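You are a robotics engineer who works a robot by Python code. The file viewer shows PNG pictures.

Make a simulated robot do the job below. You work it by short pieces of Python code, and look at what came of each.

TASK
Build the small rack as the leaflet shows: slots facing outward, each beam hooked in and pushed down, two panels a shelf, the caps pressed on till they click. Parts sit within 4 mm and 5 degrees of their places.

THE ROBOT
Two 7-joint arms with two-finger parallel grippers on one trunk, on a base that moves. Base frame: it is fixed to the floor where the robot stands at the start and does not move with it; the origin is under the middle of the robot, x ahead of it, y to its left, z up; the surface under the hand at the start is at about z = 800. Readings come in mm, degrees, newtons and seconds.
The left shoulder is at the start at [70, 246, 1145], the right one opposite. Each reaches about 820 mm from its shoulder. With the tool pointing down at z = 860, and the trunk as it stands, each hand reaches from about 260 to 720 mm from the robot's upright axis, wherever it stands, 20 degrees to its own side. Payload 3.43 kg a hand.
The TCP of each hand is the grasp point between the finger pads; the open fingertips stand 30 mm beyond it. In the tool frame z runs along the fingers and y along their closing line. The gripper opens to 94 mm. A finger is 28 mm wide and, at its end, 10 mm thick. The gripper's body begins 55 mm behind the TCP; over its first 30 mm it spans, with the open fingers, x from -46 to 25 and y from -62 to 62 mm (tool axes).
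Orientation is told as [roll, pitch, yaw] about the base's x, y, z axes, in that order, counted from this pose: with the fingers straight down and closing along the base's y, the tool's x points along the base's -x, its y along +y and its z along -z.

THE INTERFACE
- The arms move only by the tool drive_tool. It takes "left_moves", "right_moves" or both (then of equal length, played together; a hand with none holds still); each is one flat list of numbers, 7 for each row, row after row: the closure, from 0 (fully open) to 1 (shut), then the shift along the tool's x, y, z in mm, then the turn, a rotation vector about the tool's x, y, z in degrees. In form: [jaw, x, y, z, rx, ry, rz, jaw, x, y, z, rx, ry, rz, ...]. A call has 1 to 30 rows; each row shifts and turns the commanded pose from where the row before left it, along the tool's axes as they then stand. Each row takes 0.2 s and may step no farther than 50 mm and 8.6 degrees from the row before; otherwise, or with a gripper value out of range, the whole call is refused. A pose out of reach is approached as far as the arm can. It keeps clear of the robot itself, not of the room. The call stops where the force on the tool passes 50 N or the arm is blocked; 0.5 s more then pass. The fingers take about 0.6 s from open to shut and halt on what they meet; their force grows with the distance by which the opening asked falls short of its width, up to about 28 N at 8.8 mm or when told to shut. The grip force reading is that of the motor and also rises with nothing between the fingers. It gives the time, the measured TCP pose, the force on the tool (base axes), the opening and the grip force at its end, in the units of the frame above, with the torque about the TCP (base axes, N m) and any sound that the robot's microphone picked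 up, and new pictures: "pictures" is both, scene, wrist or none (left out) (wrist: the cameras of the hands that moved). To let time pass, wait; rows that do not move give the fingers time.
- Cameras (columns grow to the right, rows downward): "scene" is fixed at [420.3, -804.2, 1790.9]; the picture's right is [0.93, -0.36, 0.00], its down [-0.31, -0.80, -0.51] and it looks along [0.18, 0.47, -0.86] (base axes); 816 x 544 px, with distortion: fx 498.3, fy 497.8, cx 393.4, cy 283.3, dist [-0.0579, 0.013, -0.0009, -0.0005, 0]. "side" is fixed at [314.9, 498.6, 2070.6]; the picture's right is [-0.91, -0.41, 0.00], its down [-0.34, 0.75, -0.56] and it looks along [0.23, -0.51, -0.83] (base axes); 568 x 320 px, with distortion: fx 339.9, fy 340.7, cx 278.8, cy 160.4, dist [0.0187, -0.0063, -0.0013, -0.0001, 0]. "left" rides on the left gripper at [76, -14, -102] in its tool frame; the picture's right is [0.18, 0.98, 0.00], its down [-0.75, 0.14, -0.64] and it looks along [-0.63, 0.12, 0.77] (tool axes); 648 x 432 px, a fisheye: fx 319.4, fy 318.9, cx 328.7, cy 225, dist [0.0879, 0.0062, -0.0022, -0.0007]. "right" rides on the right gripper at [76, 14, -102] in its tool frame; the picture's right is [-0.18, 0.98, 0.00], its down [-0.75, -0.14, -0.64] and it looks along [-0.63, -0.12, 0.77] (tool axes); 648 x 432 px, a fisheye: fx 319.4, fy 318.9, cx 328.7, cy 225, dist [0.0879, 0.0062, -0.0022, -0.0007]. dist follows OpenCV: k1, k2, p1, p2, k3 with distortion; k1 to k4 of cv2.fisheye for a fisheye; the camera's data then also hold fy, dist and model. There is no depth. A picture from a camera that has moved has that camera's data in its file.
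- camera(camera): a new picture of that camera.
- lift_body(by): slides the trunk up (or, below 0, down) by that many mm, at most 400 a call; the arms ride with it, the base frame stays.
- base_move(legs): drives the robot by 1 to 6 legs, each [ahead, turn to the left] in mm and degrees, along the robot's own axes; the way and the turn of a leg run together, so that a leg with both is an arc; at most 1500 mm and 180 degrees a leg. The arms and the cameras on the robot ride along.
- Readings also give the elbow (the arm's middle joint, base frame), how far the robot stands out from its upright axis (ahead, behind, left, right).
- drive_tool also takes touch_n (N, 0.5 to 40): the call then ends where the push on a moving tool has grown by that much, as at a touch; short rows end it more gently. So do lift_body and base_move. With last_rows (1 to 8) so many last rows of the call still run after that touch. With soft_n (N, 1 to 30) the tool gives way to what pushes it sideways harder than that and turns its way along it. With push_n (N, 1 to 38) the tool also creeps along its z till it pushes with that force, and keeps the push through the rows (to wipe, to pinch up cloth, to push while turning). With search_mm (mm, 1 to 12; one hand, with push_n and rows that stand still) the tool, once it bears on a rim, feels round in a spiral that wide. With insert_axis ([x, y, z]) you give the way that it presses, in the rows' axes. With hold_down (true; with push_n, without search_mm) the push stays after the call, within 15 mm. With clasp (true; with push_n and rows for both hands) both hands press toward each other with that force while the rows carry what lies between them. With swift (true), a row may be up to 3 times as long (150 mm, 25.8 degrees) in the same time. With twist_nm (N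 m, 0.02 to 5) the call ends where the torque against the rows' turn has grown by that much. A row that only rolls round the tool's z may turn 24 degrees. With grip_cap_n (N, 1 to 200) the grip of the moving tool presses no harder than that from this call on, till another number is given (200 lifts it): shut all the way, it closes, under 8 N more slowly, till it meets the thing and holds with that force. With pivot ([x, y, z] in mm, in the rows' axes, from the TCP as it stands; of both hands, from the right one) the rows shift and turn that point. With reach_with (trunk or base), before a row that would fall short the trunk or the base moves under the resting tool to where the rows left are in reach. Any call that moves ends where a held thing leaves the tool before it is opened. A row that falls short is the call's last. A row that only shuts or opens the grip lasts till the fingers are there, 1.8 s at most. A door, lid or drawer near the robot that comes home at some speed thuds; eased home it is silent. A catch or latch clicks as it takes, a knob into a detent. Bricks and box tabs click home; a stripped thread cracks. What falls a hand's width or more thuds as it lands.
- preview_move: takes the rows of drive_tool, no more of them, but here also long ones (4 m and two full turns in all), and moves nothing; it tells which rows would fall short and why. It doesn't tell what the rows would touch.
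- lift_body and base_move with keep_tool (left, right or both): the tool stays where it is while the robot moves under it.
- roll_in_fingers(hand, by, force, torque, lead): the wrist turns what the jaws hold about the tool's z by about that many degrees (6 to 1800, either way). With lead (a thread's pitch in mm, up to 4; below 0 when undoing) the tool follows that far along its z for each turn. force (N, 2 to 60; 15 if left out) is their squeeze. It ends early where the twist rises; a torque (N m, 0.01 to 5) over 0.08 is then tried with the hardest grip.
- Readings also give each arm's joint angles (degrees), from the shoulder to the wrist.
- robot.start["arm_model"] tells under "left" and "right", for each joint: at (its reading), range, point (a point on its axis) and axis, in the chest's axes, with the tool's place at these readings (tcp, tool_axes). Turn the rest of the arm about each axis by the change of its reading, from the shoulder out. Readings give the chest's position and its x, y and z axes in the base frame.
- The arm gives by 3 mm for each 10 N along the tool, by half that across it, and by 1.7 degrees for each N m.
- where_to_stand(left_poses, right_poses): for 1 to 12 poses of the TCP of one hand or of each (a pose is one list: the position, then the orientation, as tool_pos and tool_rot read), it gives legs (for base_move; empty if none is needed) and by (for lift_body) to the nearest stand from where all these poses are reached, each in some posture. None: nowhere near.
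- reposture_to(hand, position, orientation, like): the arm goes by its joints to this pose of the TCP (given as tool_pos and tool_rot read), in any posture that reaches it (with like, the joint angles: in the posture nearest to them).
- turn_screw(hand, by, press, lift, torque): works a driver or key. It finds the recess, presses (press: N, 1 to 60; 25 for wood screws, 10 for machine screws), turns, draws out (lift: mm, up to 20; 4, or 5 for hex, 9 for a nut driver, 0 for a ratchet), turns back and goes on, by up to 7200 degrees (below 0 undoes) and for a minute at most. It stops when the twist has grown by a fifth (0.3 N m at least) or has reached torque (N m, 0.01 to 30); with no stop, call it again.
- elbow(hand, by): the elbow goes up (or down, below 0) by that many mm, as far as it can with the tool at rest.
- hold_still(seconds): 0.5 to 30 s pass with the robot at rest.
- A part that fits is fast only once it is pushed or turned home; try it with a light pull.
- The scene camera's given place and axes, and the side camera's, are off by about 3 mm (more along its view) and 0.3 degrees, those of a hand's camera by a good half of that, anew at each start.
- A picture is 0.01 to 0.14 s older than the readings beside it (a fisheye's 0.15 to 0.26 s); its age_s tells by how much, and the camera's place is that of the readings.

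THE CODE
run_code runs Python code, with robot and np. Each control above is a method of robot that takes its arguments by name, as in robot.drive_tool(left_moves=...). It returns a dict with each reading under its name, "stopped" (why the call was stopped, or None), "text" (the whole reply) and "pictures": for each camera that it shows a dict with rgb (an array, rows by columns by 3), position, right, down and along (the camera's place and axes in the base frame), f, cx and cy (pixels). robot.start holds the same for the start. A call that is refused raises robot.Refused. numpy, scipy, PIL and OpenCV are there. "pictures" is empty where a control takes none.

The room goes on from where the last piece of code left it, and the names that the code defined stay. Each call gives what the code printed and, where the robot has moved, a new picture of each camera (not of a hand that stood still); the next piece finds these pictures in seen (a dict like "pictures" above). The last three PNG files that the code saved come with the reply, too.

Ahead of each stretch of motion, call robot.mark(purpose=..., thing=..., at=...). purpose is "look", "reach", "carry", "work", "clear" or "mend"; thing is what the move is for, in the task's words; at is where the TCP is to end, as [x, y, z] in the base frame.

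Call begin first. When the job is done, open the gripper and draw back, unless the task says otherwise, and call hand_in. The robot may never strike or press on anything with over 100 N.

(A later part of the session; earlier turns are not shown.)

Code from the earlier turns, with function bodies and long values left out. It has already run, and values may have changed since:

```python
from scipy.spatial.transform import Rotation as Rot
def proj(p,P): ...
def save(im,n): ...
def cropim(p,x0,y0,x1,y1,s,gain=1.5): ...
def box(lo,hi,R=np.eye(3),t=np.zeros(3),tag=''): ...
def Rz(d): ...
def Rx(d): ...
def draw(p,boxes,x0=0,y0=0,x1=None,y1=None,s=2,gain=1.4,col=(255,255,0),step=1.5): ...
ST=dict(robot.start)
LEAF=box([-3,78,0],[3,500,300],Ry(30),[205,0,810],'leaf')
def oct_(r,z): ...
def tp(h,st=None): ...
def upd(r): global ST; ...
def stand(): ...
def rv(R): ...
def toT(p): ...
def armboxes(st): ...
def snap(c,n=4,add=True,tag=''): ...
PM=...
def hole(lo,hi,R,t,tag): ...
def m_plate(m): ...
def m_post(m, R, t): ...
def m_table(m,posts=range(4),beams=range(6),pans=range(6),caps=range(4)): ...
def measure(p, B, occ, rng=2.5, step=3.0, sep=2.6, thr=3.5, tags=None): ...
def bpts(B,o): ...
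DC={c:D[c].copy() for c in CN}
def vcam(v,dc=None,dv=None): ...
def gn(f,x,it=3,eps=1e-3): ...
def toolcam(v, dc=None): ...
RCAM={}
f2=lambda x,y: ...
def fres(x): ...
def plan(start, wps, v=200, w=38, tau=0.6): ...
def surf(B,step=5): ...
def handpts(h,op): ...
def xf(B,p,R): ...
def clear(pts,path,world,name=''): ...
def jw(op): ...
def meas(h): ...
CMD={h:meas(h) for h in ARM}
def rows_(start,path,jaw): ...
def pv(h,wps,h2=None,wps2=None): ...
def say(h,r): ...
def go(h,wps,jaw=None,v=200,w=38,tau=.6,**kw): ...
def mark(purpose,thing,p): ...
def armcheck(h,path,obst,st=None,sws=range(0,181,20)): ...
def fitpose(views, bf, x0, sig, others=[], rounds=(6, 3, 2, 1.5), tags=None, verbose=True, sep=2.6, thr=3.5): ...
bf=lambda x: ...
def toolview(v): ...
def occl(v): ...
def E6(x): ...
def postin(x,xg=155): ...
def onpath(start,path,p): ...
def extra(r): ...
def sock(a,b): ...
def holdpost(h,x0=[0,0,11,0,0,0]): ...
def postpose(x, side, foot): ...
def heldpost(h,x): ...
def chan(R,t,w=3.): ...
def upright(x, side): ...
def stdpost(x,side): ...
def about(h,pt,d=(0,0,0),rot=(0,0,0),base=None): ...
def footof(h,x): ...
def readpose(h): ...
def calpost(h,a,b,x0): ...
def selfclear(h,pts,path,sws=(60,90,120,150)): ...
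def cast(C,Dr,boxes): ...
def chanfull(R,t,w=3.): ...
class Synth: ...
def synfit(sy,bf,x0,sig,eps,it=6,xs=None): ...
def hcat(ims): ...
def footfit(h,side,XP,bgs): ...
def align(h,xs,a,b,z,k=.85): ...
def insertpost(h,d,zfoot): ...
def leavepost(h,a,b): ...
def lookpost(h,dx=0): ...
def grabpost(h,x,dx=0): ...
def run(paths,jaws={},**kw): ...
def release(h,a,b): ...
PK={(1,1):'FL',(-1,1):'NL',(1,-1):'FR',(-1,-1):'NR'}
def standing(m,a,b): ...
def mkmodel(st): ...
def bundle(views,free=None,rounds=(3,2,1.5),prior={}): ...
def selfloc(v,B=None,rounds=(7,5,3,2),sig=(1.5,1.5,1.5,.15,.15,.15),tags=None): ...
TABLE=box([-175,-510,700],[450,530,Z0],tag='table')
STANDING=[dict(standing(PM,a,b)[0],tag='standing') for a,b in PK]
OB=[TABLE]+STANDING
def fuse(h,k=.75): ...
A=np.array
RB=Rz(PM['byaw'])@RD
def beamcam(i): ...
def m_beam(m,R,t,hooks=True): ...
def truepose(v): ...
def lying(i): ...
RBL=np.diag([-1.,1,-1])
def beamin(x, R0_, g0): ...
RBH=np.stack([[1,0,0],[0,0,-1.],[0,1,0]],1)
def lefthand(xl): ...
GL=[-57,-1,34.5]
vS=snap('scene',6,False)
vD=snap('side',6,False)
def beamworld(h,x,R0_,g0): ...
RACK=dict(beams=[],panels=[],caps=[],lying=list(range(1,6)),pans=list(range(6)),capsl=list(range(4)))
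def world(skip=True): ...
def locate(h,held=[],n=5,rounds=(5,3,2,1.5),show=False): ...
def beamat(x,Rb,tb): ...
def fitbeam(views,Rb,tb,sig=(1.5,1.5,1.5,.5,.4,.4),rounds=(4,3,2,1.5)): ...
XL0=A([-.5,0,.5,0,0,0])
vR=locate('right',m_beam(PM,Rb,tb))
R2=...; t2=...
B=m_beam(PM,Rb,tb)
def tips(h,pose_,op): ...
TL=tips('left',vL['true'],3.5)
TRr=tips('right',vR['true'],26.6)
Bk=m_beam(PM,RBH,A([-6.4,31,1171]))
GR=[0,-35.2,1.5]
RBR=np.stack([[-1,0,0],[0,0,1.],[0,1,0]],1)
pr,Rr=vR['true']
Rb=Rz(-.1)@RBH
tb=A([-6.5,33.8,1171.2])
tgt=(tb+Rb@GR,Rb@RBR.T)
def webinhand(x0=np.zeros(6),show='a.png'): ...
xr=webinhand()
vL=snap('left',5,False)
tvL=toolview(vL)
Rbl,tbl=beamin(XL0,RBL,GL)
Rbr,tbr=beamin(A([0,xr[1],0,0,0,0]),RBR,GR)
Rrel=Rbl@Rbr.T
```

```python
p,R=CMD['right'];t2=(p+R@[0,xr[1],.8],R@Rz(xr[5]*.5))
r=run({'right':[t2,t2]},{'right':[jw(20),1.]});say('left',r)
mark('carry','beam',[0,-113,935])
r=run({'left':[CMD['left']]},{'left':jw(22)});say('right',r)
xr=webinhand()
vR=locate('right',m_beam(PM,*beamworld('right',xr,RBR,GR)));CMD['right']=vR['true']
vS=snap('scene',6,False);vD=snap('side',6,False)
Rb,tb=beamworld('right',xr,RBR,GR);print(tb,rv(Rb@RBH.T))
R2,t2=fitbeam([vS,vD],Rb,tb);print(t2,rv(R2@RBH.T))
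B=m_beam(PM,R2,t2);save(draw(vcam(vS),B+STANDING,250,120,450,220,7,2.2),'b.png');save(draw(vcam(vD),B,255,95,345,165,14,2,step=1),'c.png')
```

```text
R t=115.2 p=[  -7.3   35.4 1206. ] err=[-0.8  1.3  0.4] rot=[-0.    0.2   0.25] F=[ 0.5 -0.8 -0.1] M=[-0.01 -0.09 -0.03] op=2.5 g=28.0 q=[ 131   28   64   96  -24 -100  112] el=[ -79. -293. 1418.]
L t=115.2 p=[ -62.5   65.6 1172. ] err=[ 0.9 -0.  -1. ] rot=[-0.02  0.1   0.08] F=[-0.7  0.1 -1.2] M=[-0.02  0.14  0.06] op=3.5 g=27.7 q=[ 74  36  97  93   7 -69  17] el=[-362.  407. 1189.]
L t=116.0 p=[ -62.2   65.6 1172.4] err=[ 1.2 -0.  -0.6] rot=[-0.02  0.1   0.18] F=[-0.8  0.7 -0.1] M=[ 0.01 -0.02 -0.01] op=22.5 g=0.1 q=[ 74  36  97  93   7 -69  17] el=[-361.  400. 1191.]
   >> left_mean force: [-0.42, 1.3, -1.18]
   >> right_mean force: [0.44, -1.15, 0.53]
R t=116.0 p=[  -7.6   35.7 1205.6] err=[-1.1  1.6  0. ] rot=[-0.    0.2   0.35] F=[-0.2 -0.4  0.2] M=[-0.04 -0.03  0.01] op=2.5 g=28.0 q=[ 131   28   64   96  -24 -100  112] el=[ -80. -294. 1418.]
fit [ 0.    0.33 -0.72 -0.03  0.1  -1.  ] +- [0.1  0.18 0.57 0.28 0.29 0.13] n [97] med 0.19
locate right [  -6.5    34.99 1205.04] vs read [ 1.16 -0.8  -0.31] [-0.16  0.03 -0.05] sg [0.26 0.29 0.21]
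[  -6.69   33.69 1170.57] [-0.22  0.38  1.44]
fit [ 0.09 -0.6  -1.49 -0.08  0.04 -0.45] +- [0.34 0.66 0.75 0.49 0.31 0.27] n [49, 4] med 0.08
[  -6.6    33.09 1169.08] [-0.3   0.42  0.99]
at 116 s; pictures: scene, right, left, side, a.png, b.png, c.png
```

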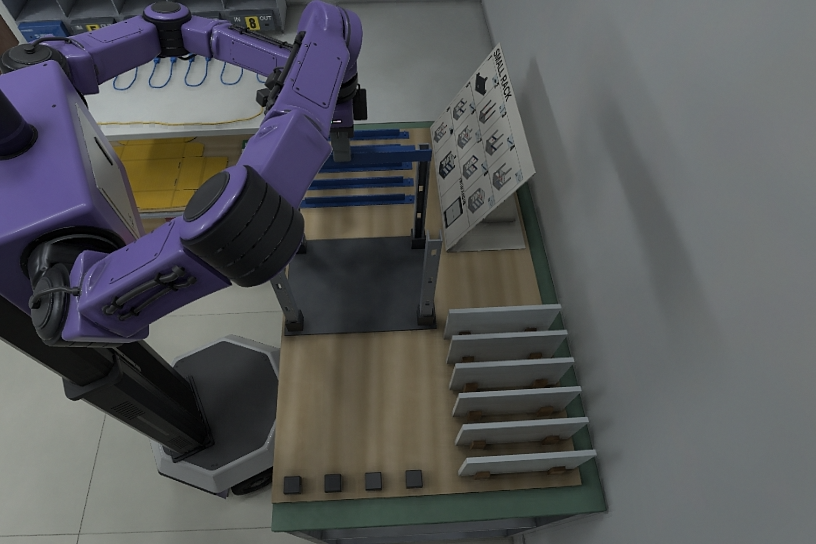

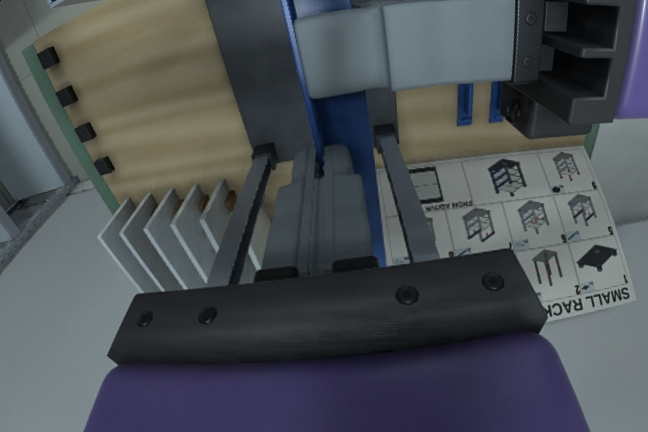

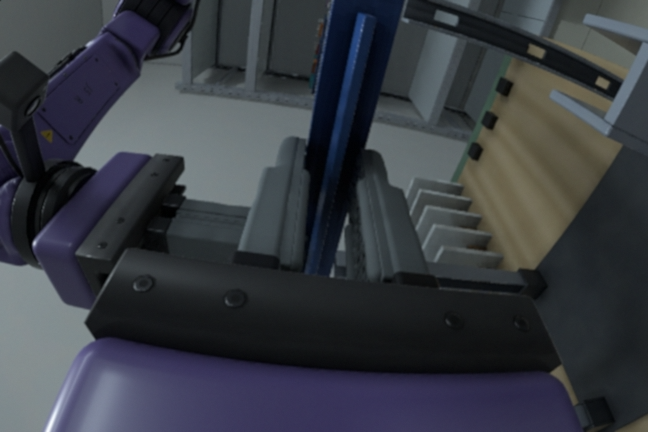

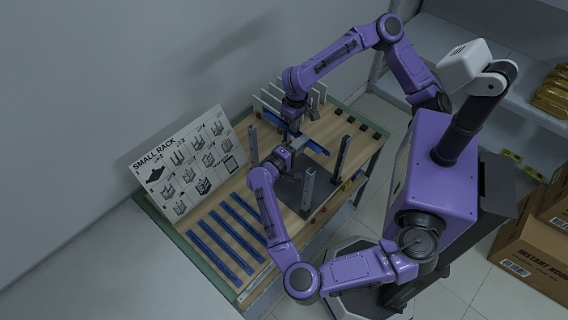

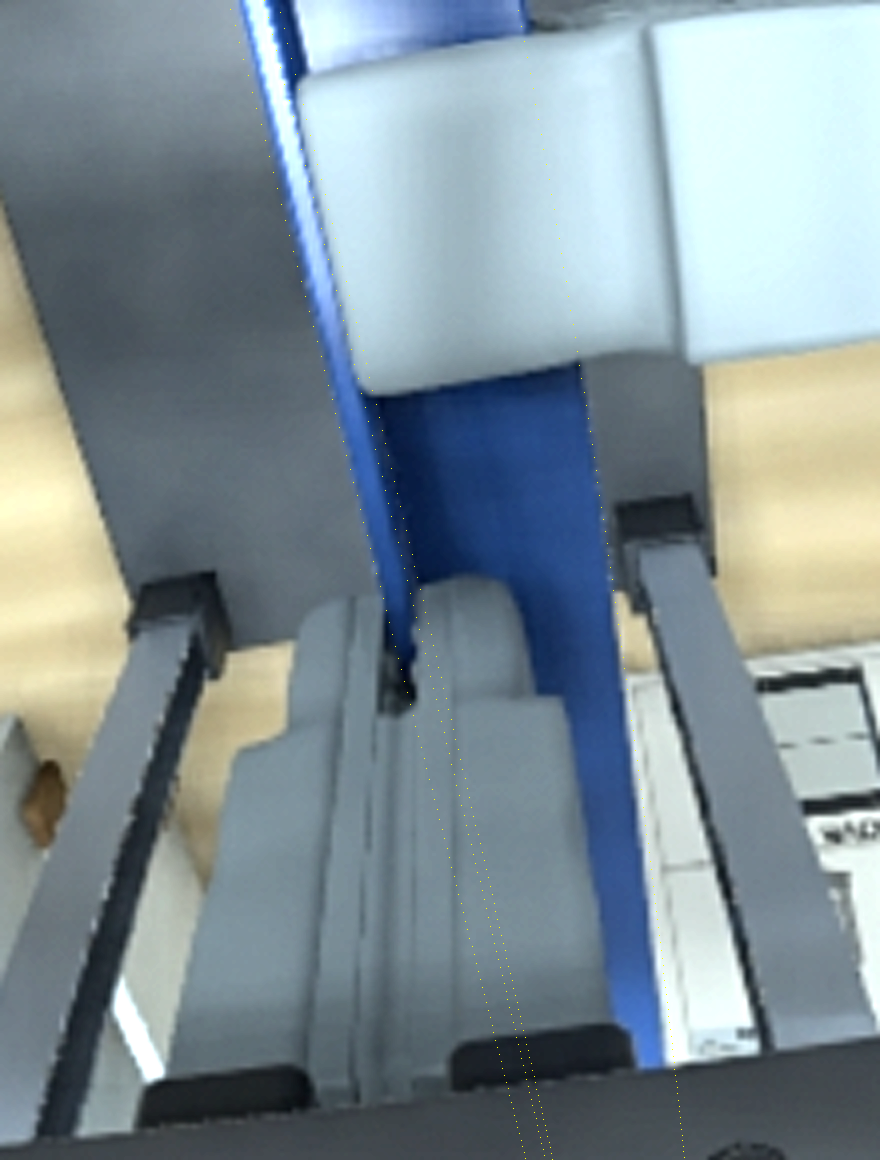

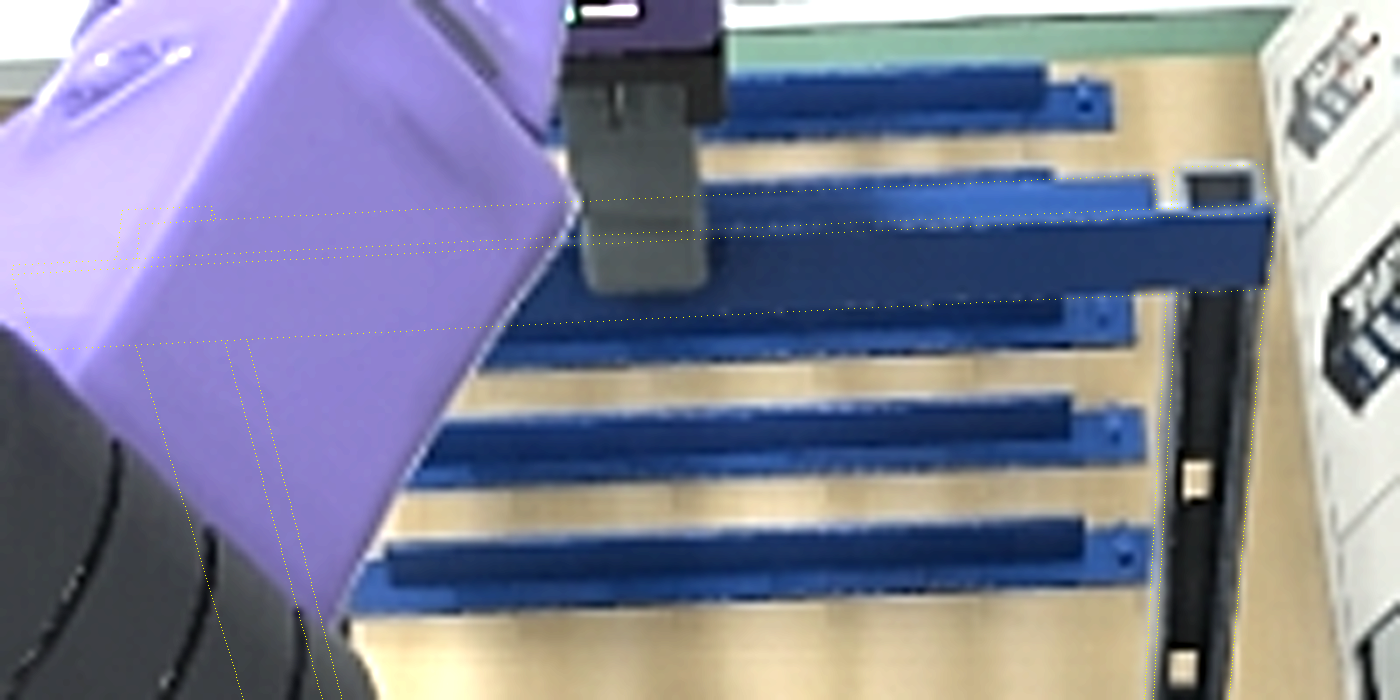

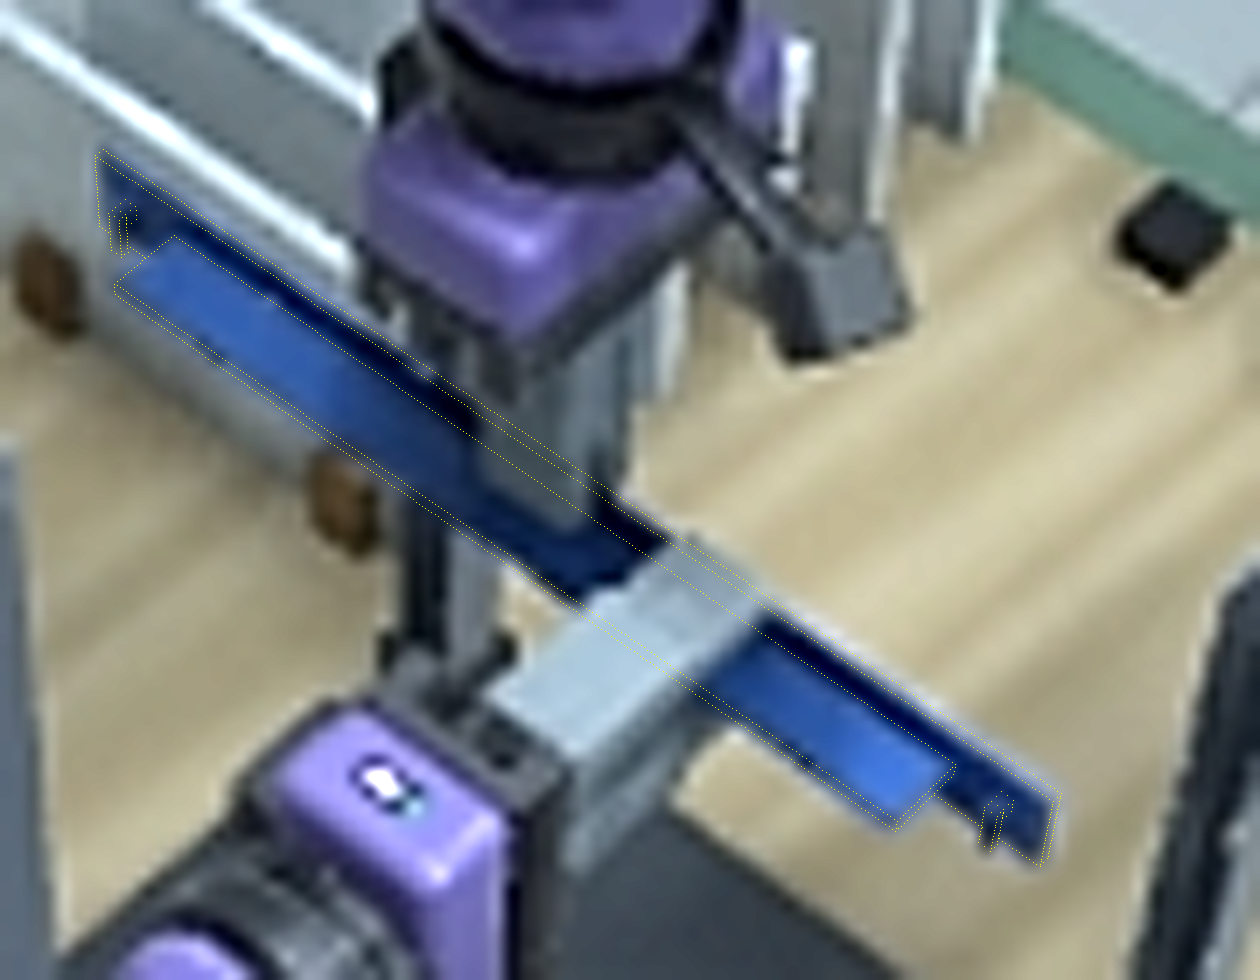

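```python
XR=A([0,0,-1.,0,0,0])
def mountpose(side,lev,gap=0,dz=0):
    # beam axes and origin with its hooks level with the slots' middles, its web 'gap' off the posts
    R=Rz(PM['yaw']);Rb=R@(RBH if side<0 else Rz(180)@RBH)
    return Rb,R@[0,side*(100.15+11.8+3+gap),0]+[PM['cx'],PM['cy'],PM['z0']+PM['pt']+95+90*lev+2.75+dz]
def toolfor(Rb,tb,x=None):
    Rh,th=beamin(XR if x is None else x,RBR,GR);R=Rb@Rh.T;return tb-R@th,R
def lefttobeam(i,z=28):
    t,Rb=lying(i);g=t+Rb@[-57,-1,35.5+z];p,R=CMD['left']
    return plan(CMD['left'],[(p+[0,75,8],R),(A([g[0],max(g[1]-25,205),1115.]),Rx(-45)@RB),(g+[0,0,60],RB),(g,RB,120)],v=220,w=40)
hov=toolfor(*mountpose(-1,0,26));p,R=CMD['right']
pR=plan(CMD['right'],[(A([hov[0][0],hov[0][1]-6,p[2]]),hov[1]),(hov[0]+[0,-3,60],hov[1]),(hov[0],hov[1],120)],v=200)
pL=lefttobeam(1)
WORLD=world()+[TABLE,LEAF]
clear(surf(m_beam(PM,*beamin(XR,RBR,GR)),3),pR,WORLD,'beam');clear(handpts('right',3),pR,WORLD,'R');clear(handpts('left',22),pL,WORLD,'L');pv('right',pR);pv('left',pL)
armcheck('right',pR[::3],OB)
```

```text
clear beam 16 {'standing': (5.0, 15, [125.0, 24.0, 31.0])}
clear R 16 {'standing': (25.0, 15, [104.0, 22.0, -114.0])}
clear L 19 {'ledge': (12.4, 18, [3.0, 11.0, 30.0])}
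preview right every row is in reach
preview left every row is in reach
[  -6.   29. 1205.] best 47 sw 108.0 [ 120   32   77   96  -28 -111  122] ok sw (np.float64(72.0), np.float64(174.0))
[  -3.  -56. 1205.] best 34 sw 102.0 [ 121   49   78  109   74  116 -135] ok sw (np.float64(72.0), np.float64(174.0))
[  -0. -139. 1177.] best 24 sw 90.0 [ 109   67   89  120   61  125 -145] ok sw (np.float64(72.0), np.float64(144.0))
[  -0. -144. 1070.] best 19 sw 78.0 [  62   67  122  124   40  125 -146] ok sw (np.float64(66.0), np.float64(174.0))
[  -0. -141.  978.] best 22 sw 78.0 [  48   65  121  122   35  112 -140] ok sw (np.float64(66.0), np.float64(174.0))
[  -0. -140.  946.] best 24 sw 78.0 [  45   64  119  120   34  107 -138] ok sw (np.float64(60.0), np.float64(174.0))
at 116 s; pictures: scene, side
```

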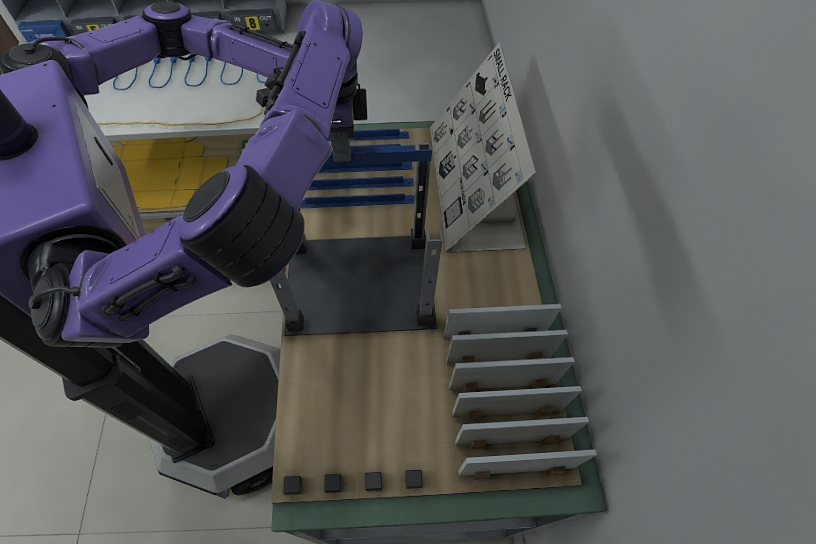

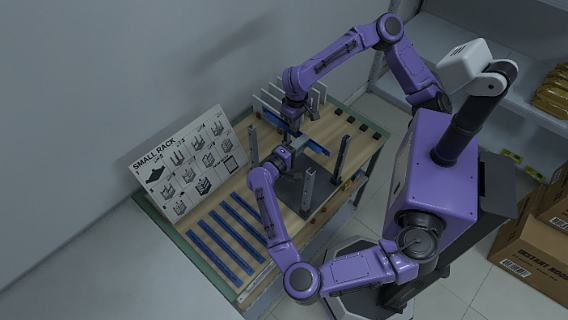

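```python
BGS=[vS['p']['rgb'],vD['p']['rgb']]
mark('carry','beam',toolfor(*mountpose(-1,0,0,-12))[0])
r=run({'right':pR,'left':pL});fuse('left')
def lookbeam(side,lev,show=True):
    CMD['right']=readpose('right')
    vR=locate('right',m_beam(PM,*beamworld('right',XR,RBR,GR)));CMD['right']=vR['true']
    vS=snap('scene',6,False);vD=snap('side',6,False)
    Rb,tb=beamworld('right',XR,RBR,GR);Rm,tm=mountpose(side,lev);print('kin  off',tb-tm,rv(Rb@Rm.T))
    R2,t2=fitbeam([vS,vD],Rb,tb,sig=(1.5,.7,1.2,.3,.3,.2),rounds=(2.5,2,1.5));print('seen off',t2-tm,rv(R2@Rm.T))
    if show:
        B=m_beam(PM,R2,t2)+world()
        for v,nm,s in[(vS,'b.png',8),(vD,'c.png',12)]:
            uv=proj(vcam(v),surf(B[:2],20));a=(uv.min(0)-12).astype(int);b=(uv.max(0)+12).astype(int);s=min(s,int(1500/(b[0]-a[0])))
            save(np.concatenate([draw(vcam(v),B,*a,*b,s,2.2),cropim(v['p'],*a,*b,s,2.2)],0 if nm=='b.png' else 1),nm)
        save(draw(vcam(vR),B,s=2.2,gain=2),'a.png')
    return R2,t2,vR,vS,vD
R2,t2,vR,vS,vD=lookbeam(-1,0)
```

```text
R t=120.4 p=[  -0.4 -139.2  946.1] err=[-0.3  0.4  0.2] rot=[ 0.1  -0.2  -0.21] F=[-0.3 -0.2 -0.2] M=[-0.03  0.01  0.  ] op=2.5 g=28.3 q=[110  60  47 120 -74 -74 103] el=[ -71. -431. 1290.]
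L t=120.4 p=[-63.2 236.7 871. ] err=[ 0.4 -2.4 -1.5] rot=[-0.1   0.2  -0.01] F=[ 0.2 -0.6  0.6] M=[0.01 0.03 0.02] op=22.5 g=0.0 q=[ 87  26  62  84 -70 -72  54] el=[-322.  379. 1223.]
locate right [   0.22 -140.97  946.  ] vs read [ 1.   -0.91 -1.12] [-0.01  0.11 -0.09] sg [0.35 0.24 0.11]
kin  off [  0.24 -27.28   0.08] [ 0.1  -0.09 -0.34]
fit [-0.41 -0.08  0.31  0.01  0.07  0.02] +- [0.64 0.47 0.88 0.3  0.28 0.18] n [53, 1] med 0.07
seen off [ -0.16 -27.36   0.39] [ 0.1  -0.02 -0.32]
at 120 s; pictures: scene, right, left, side, b.png, c.png, a.png
```

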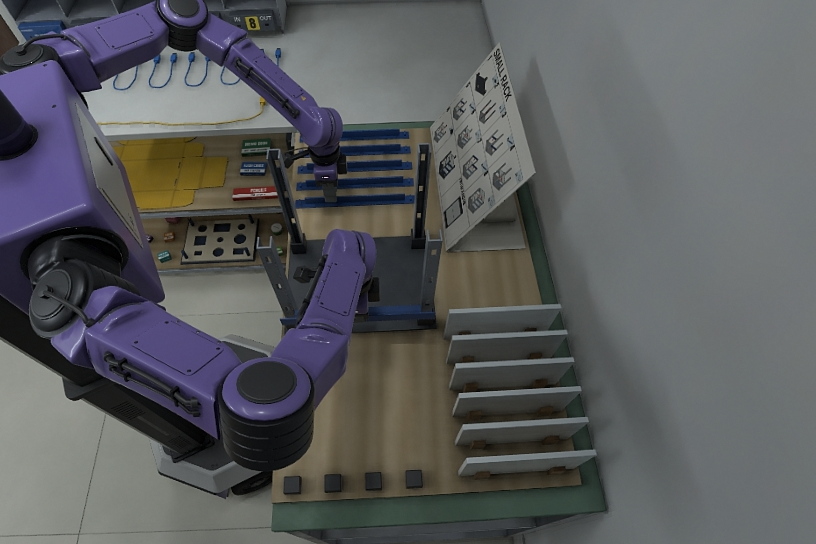

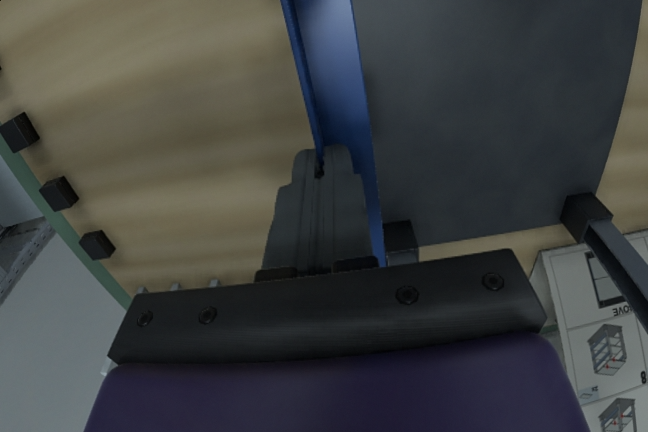

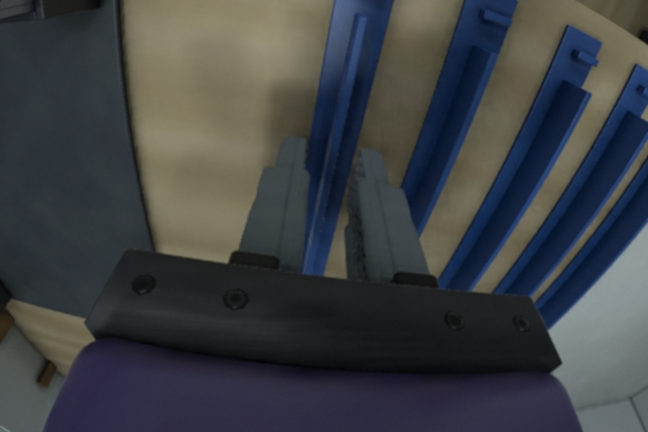

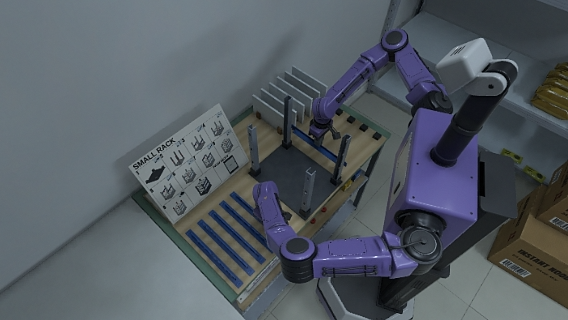

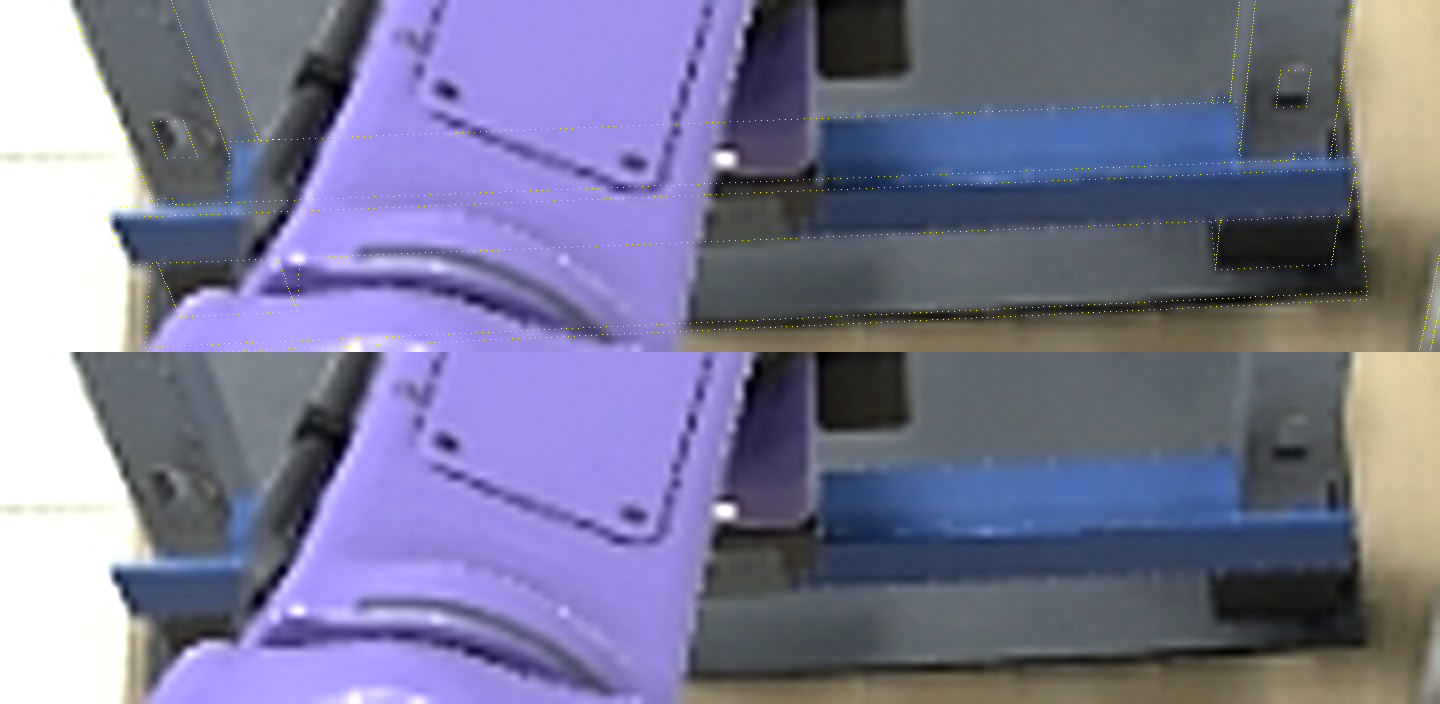

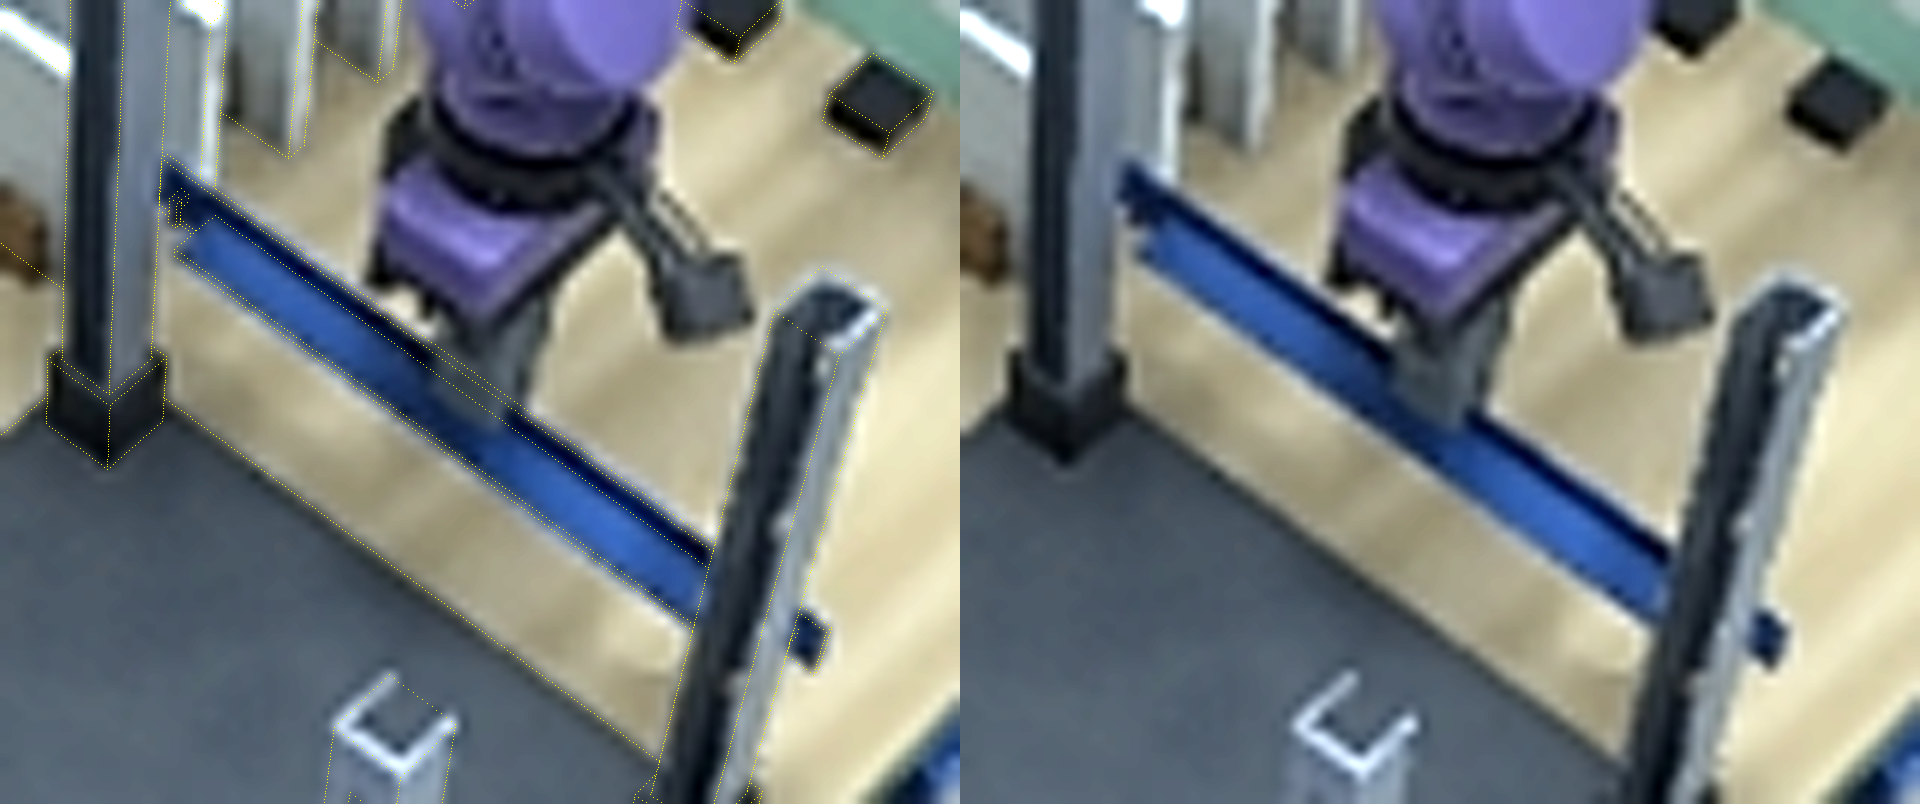

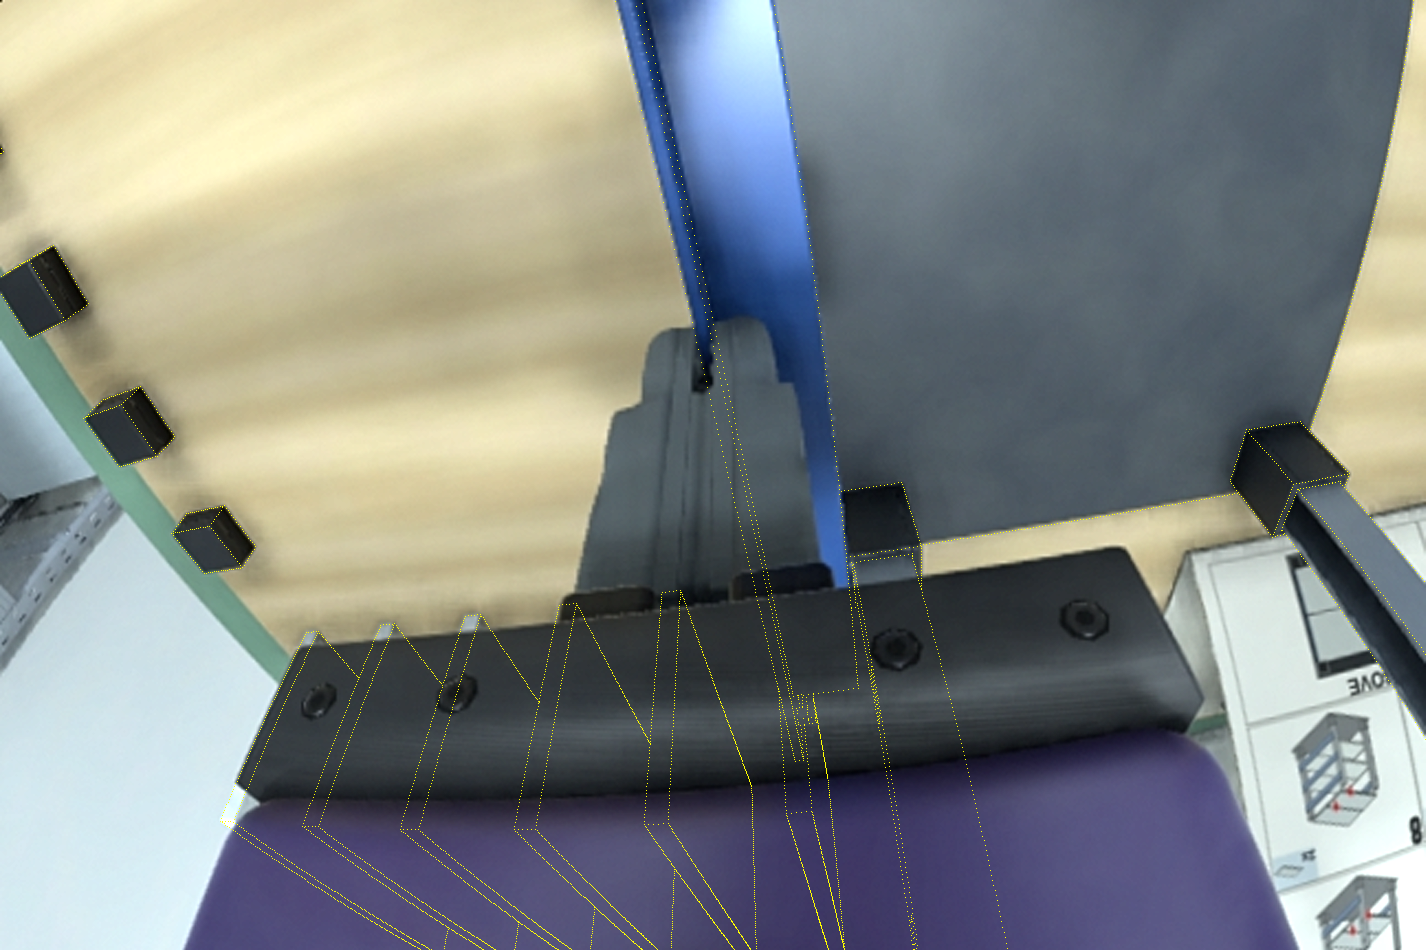

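```python
def beamto(R2,t2,side,lev,gap,dz=0,base=None):
    # tool pose that brings the beam, now seen at R2,t2, to the mount
    Rm,tm=mountpose(side,lev,gap,dz);p,R=base or CMD['right'];Q=Rm@R2.T
    return tm+Q@(p-t2),Q@R
base=CMD['right']
a=beamto(R2,t2,-1,0,10);b=beamto(R2,t2,-1,0,-.7)
r=go('right',[(a[0],a[1],25),(b[0],b[1],15)],tau=.15,touch_n=3)
R2,t2,vR,vS,vD=lookbeam(-1,0)
def leans(vS,vD):
    out={}
    for a,b in PK:
        Bp=standing(PM,a,b);c=Bp[0]['t']-Bp[0]['R']@[0,0,11.8]
        def bf(x):
            Q=Rot.from_rotvec([x[0],x[1],0],degrees=True).as_matrix();return [dict(q,R=Q@q['R'],t=c+Q@(q['t']-c)) for q in Bp[:1]]
        x=fitpose([vS,vD],bf,[0,0],[1.5,1.5],[],rounds=(2.5,2,1.5),verbose=False);out[PK[a,b]]=(round(x[1]*5.41,1),round(-x[0]*5.41,1))
    print('post tops moved (X,Y)',{k:tuple(map(float,v)) for k,v in out.items()})
def tops(vS,name='a.png'):
    ims=[]
    for a,b in PK:
        Bp=chan(standing(PM,a,b)[0]['R'],standing(PM,a,b)[0]['t']);uv=proj(vcam(vS),sock(a,b)+[0,0,1124]).astype(int)
        ims.append(draw(vcam(vS),Bp,uv[0]-14,uv[1]-12,uv[0]+14,uv[1]+16,12,1.8,step=.5))
    save(hcat(ims),name)
tops(vS)
```

```text
R t=122.3 p=[   1.1 -112.8  944.3] err=[ 0.7  0.1 -1.3] rot=[-0.19 -0.13  0.21] F=[ 0.4 -1.3  0.1] M=[-0.13 -0.05 -0.09] op=2.5 g=27.7 q=[108  54  48 117 -72 -73 105] el=[ -56. -402. 1296.]
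locate right [   0.82 -113.05  944.23] vs read [ 0.2  -0.42 -1.06] [ 0.07  0.12 -0.16] sg [0.45 0.24 0.13]
kin  off [ 0.83  0.5  -1.69] [-0.12 -0.06 -0.01]
fit [ 0.    0.08 -0.04 -0.   -0.06  0.06] +- [1.5  0.52 0.94 0.3  0.28 0.18] n [54, 0] med 0.09
seen off [ 0.83  0.58 -1.72] [-0.12 -0.12  0.06]
at 122 s; pictures: scene, right, side, b.png, c.png, a.png
```

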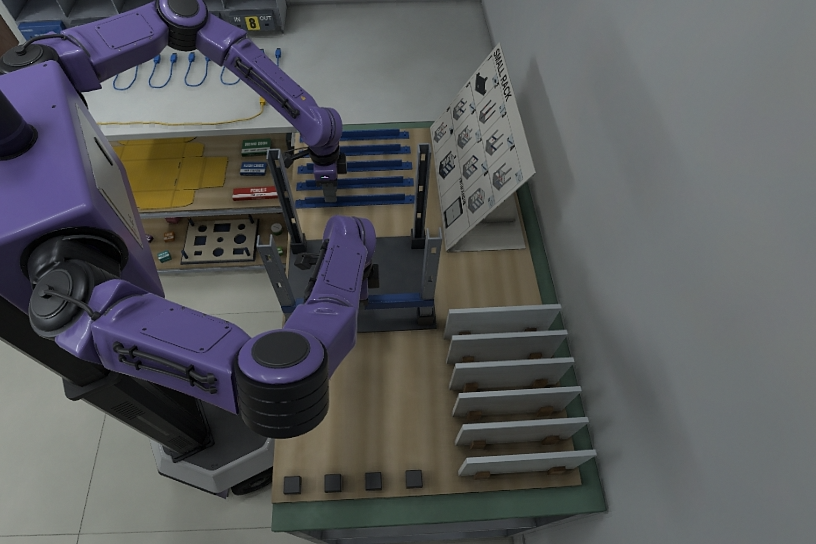

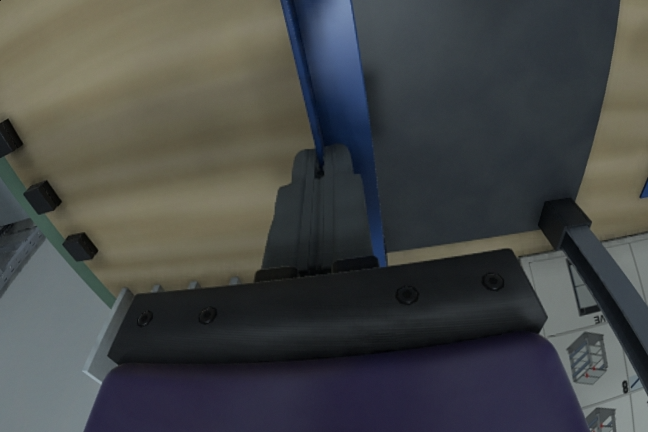

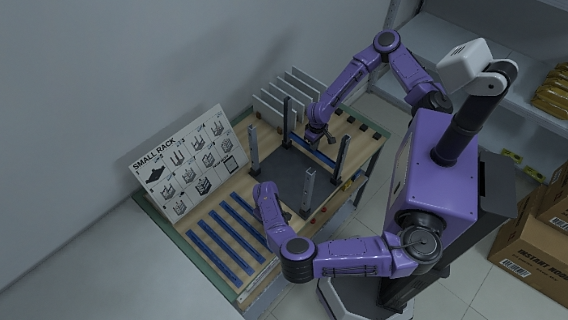

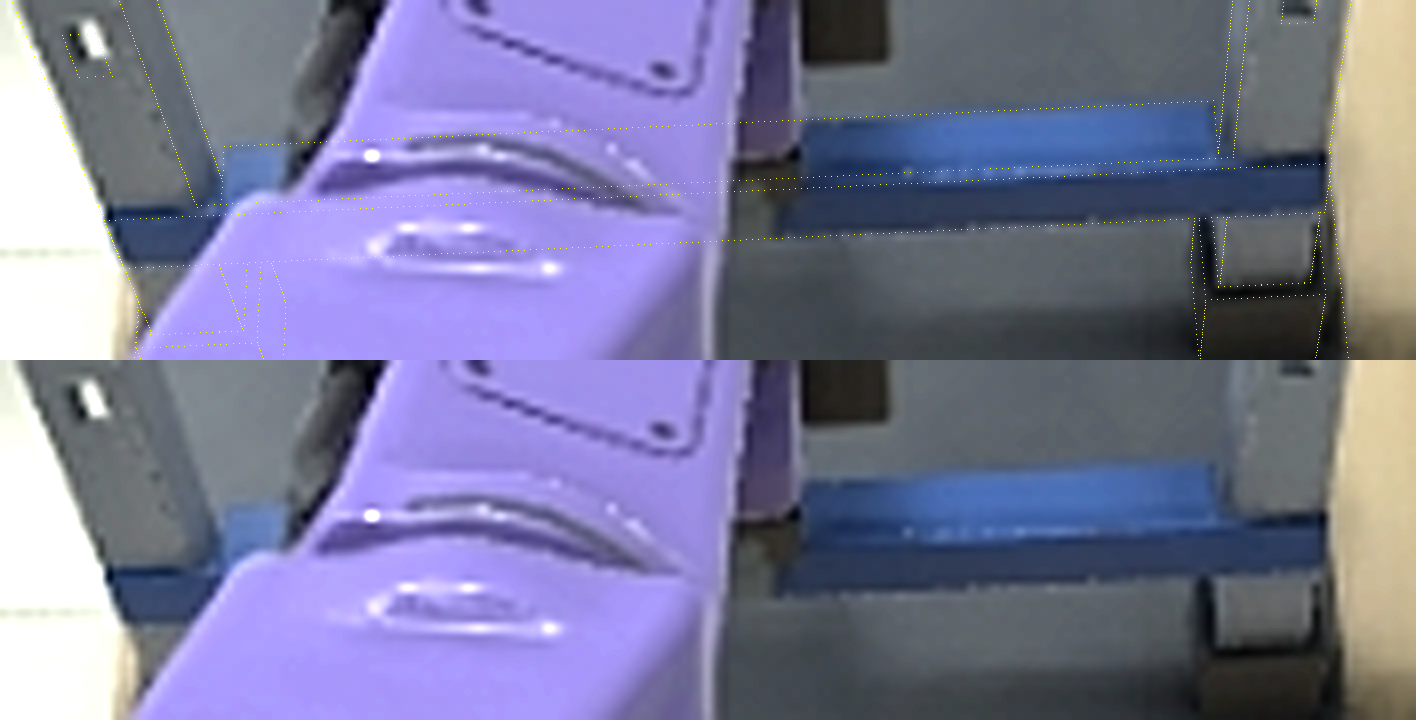

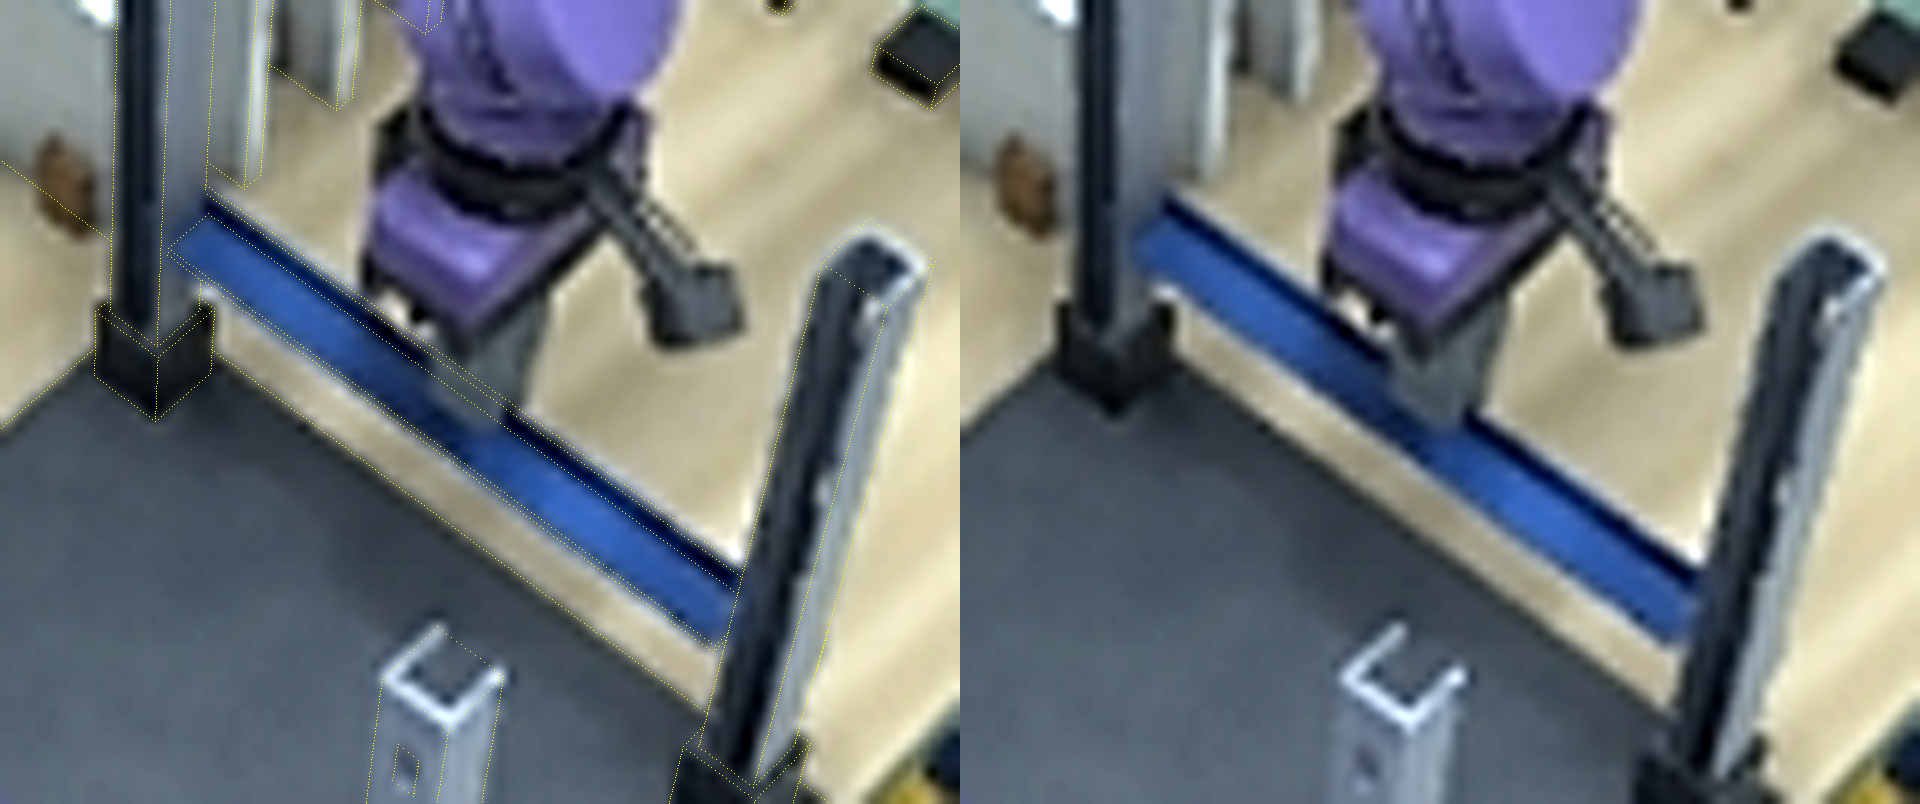

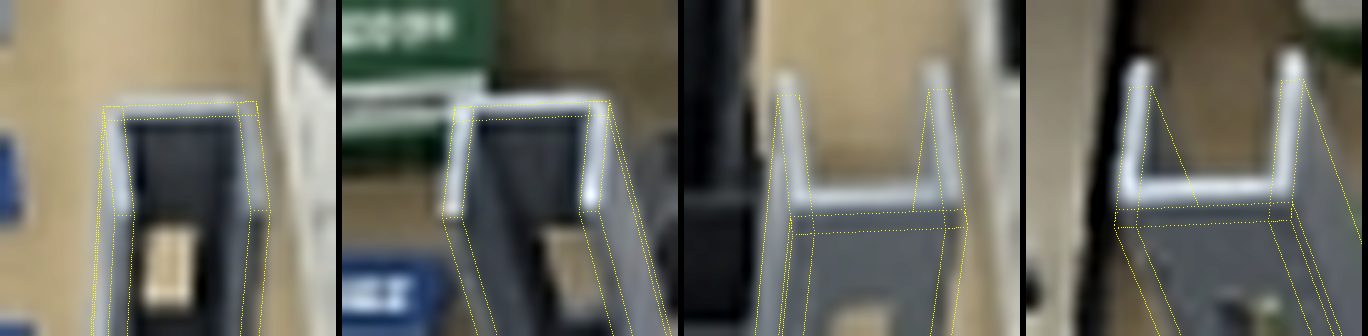

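```python
p,R=CMD['right'];z_h=p[2];mark('work','beam',p-[0,0,11])
r=go('right',[(p+[0,0,-5],R,15),(p+[0,-.6,-18],R,15)],tau=.1,touch_n=6)
print('sunk',z_h-CMD['right'][0][2])
```

```text
R t=124.0 p=[   0.2 -111.9  935.3] err=[-0.7  1.3 -0.1] rot=[-0.18 -0.04  0.19] F=[ 1.  -2.7 -0.1] M=[-0.1  -0.05 -0.02] op=2.5 g=28.1 q=[108  53  48 117 -73 -72 105] el=[ -54. -396. 1294.]
   >> stopped in row 6 (right hand): the force on the tool changed by as much as was asked; the commanded pose now lies on the row's line, as far along as the tool got
sunk 8.865373049328241
at 124 s; pictures: scene, right, side
```

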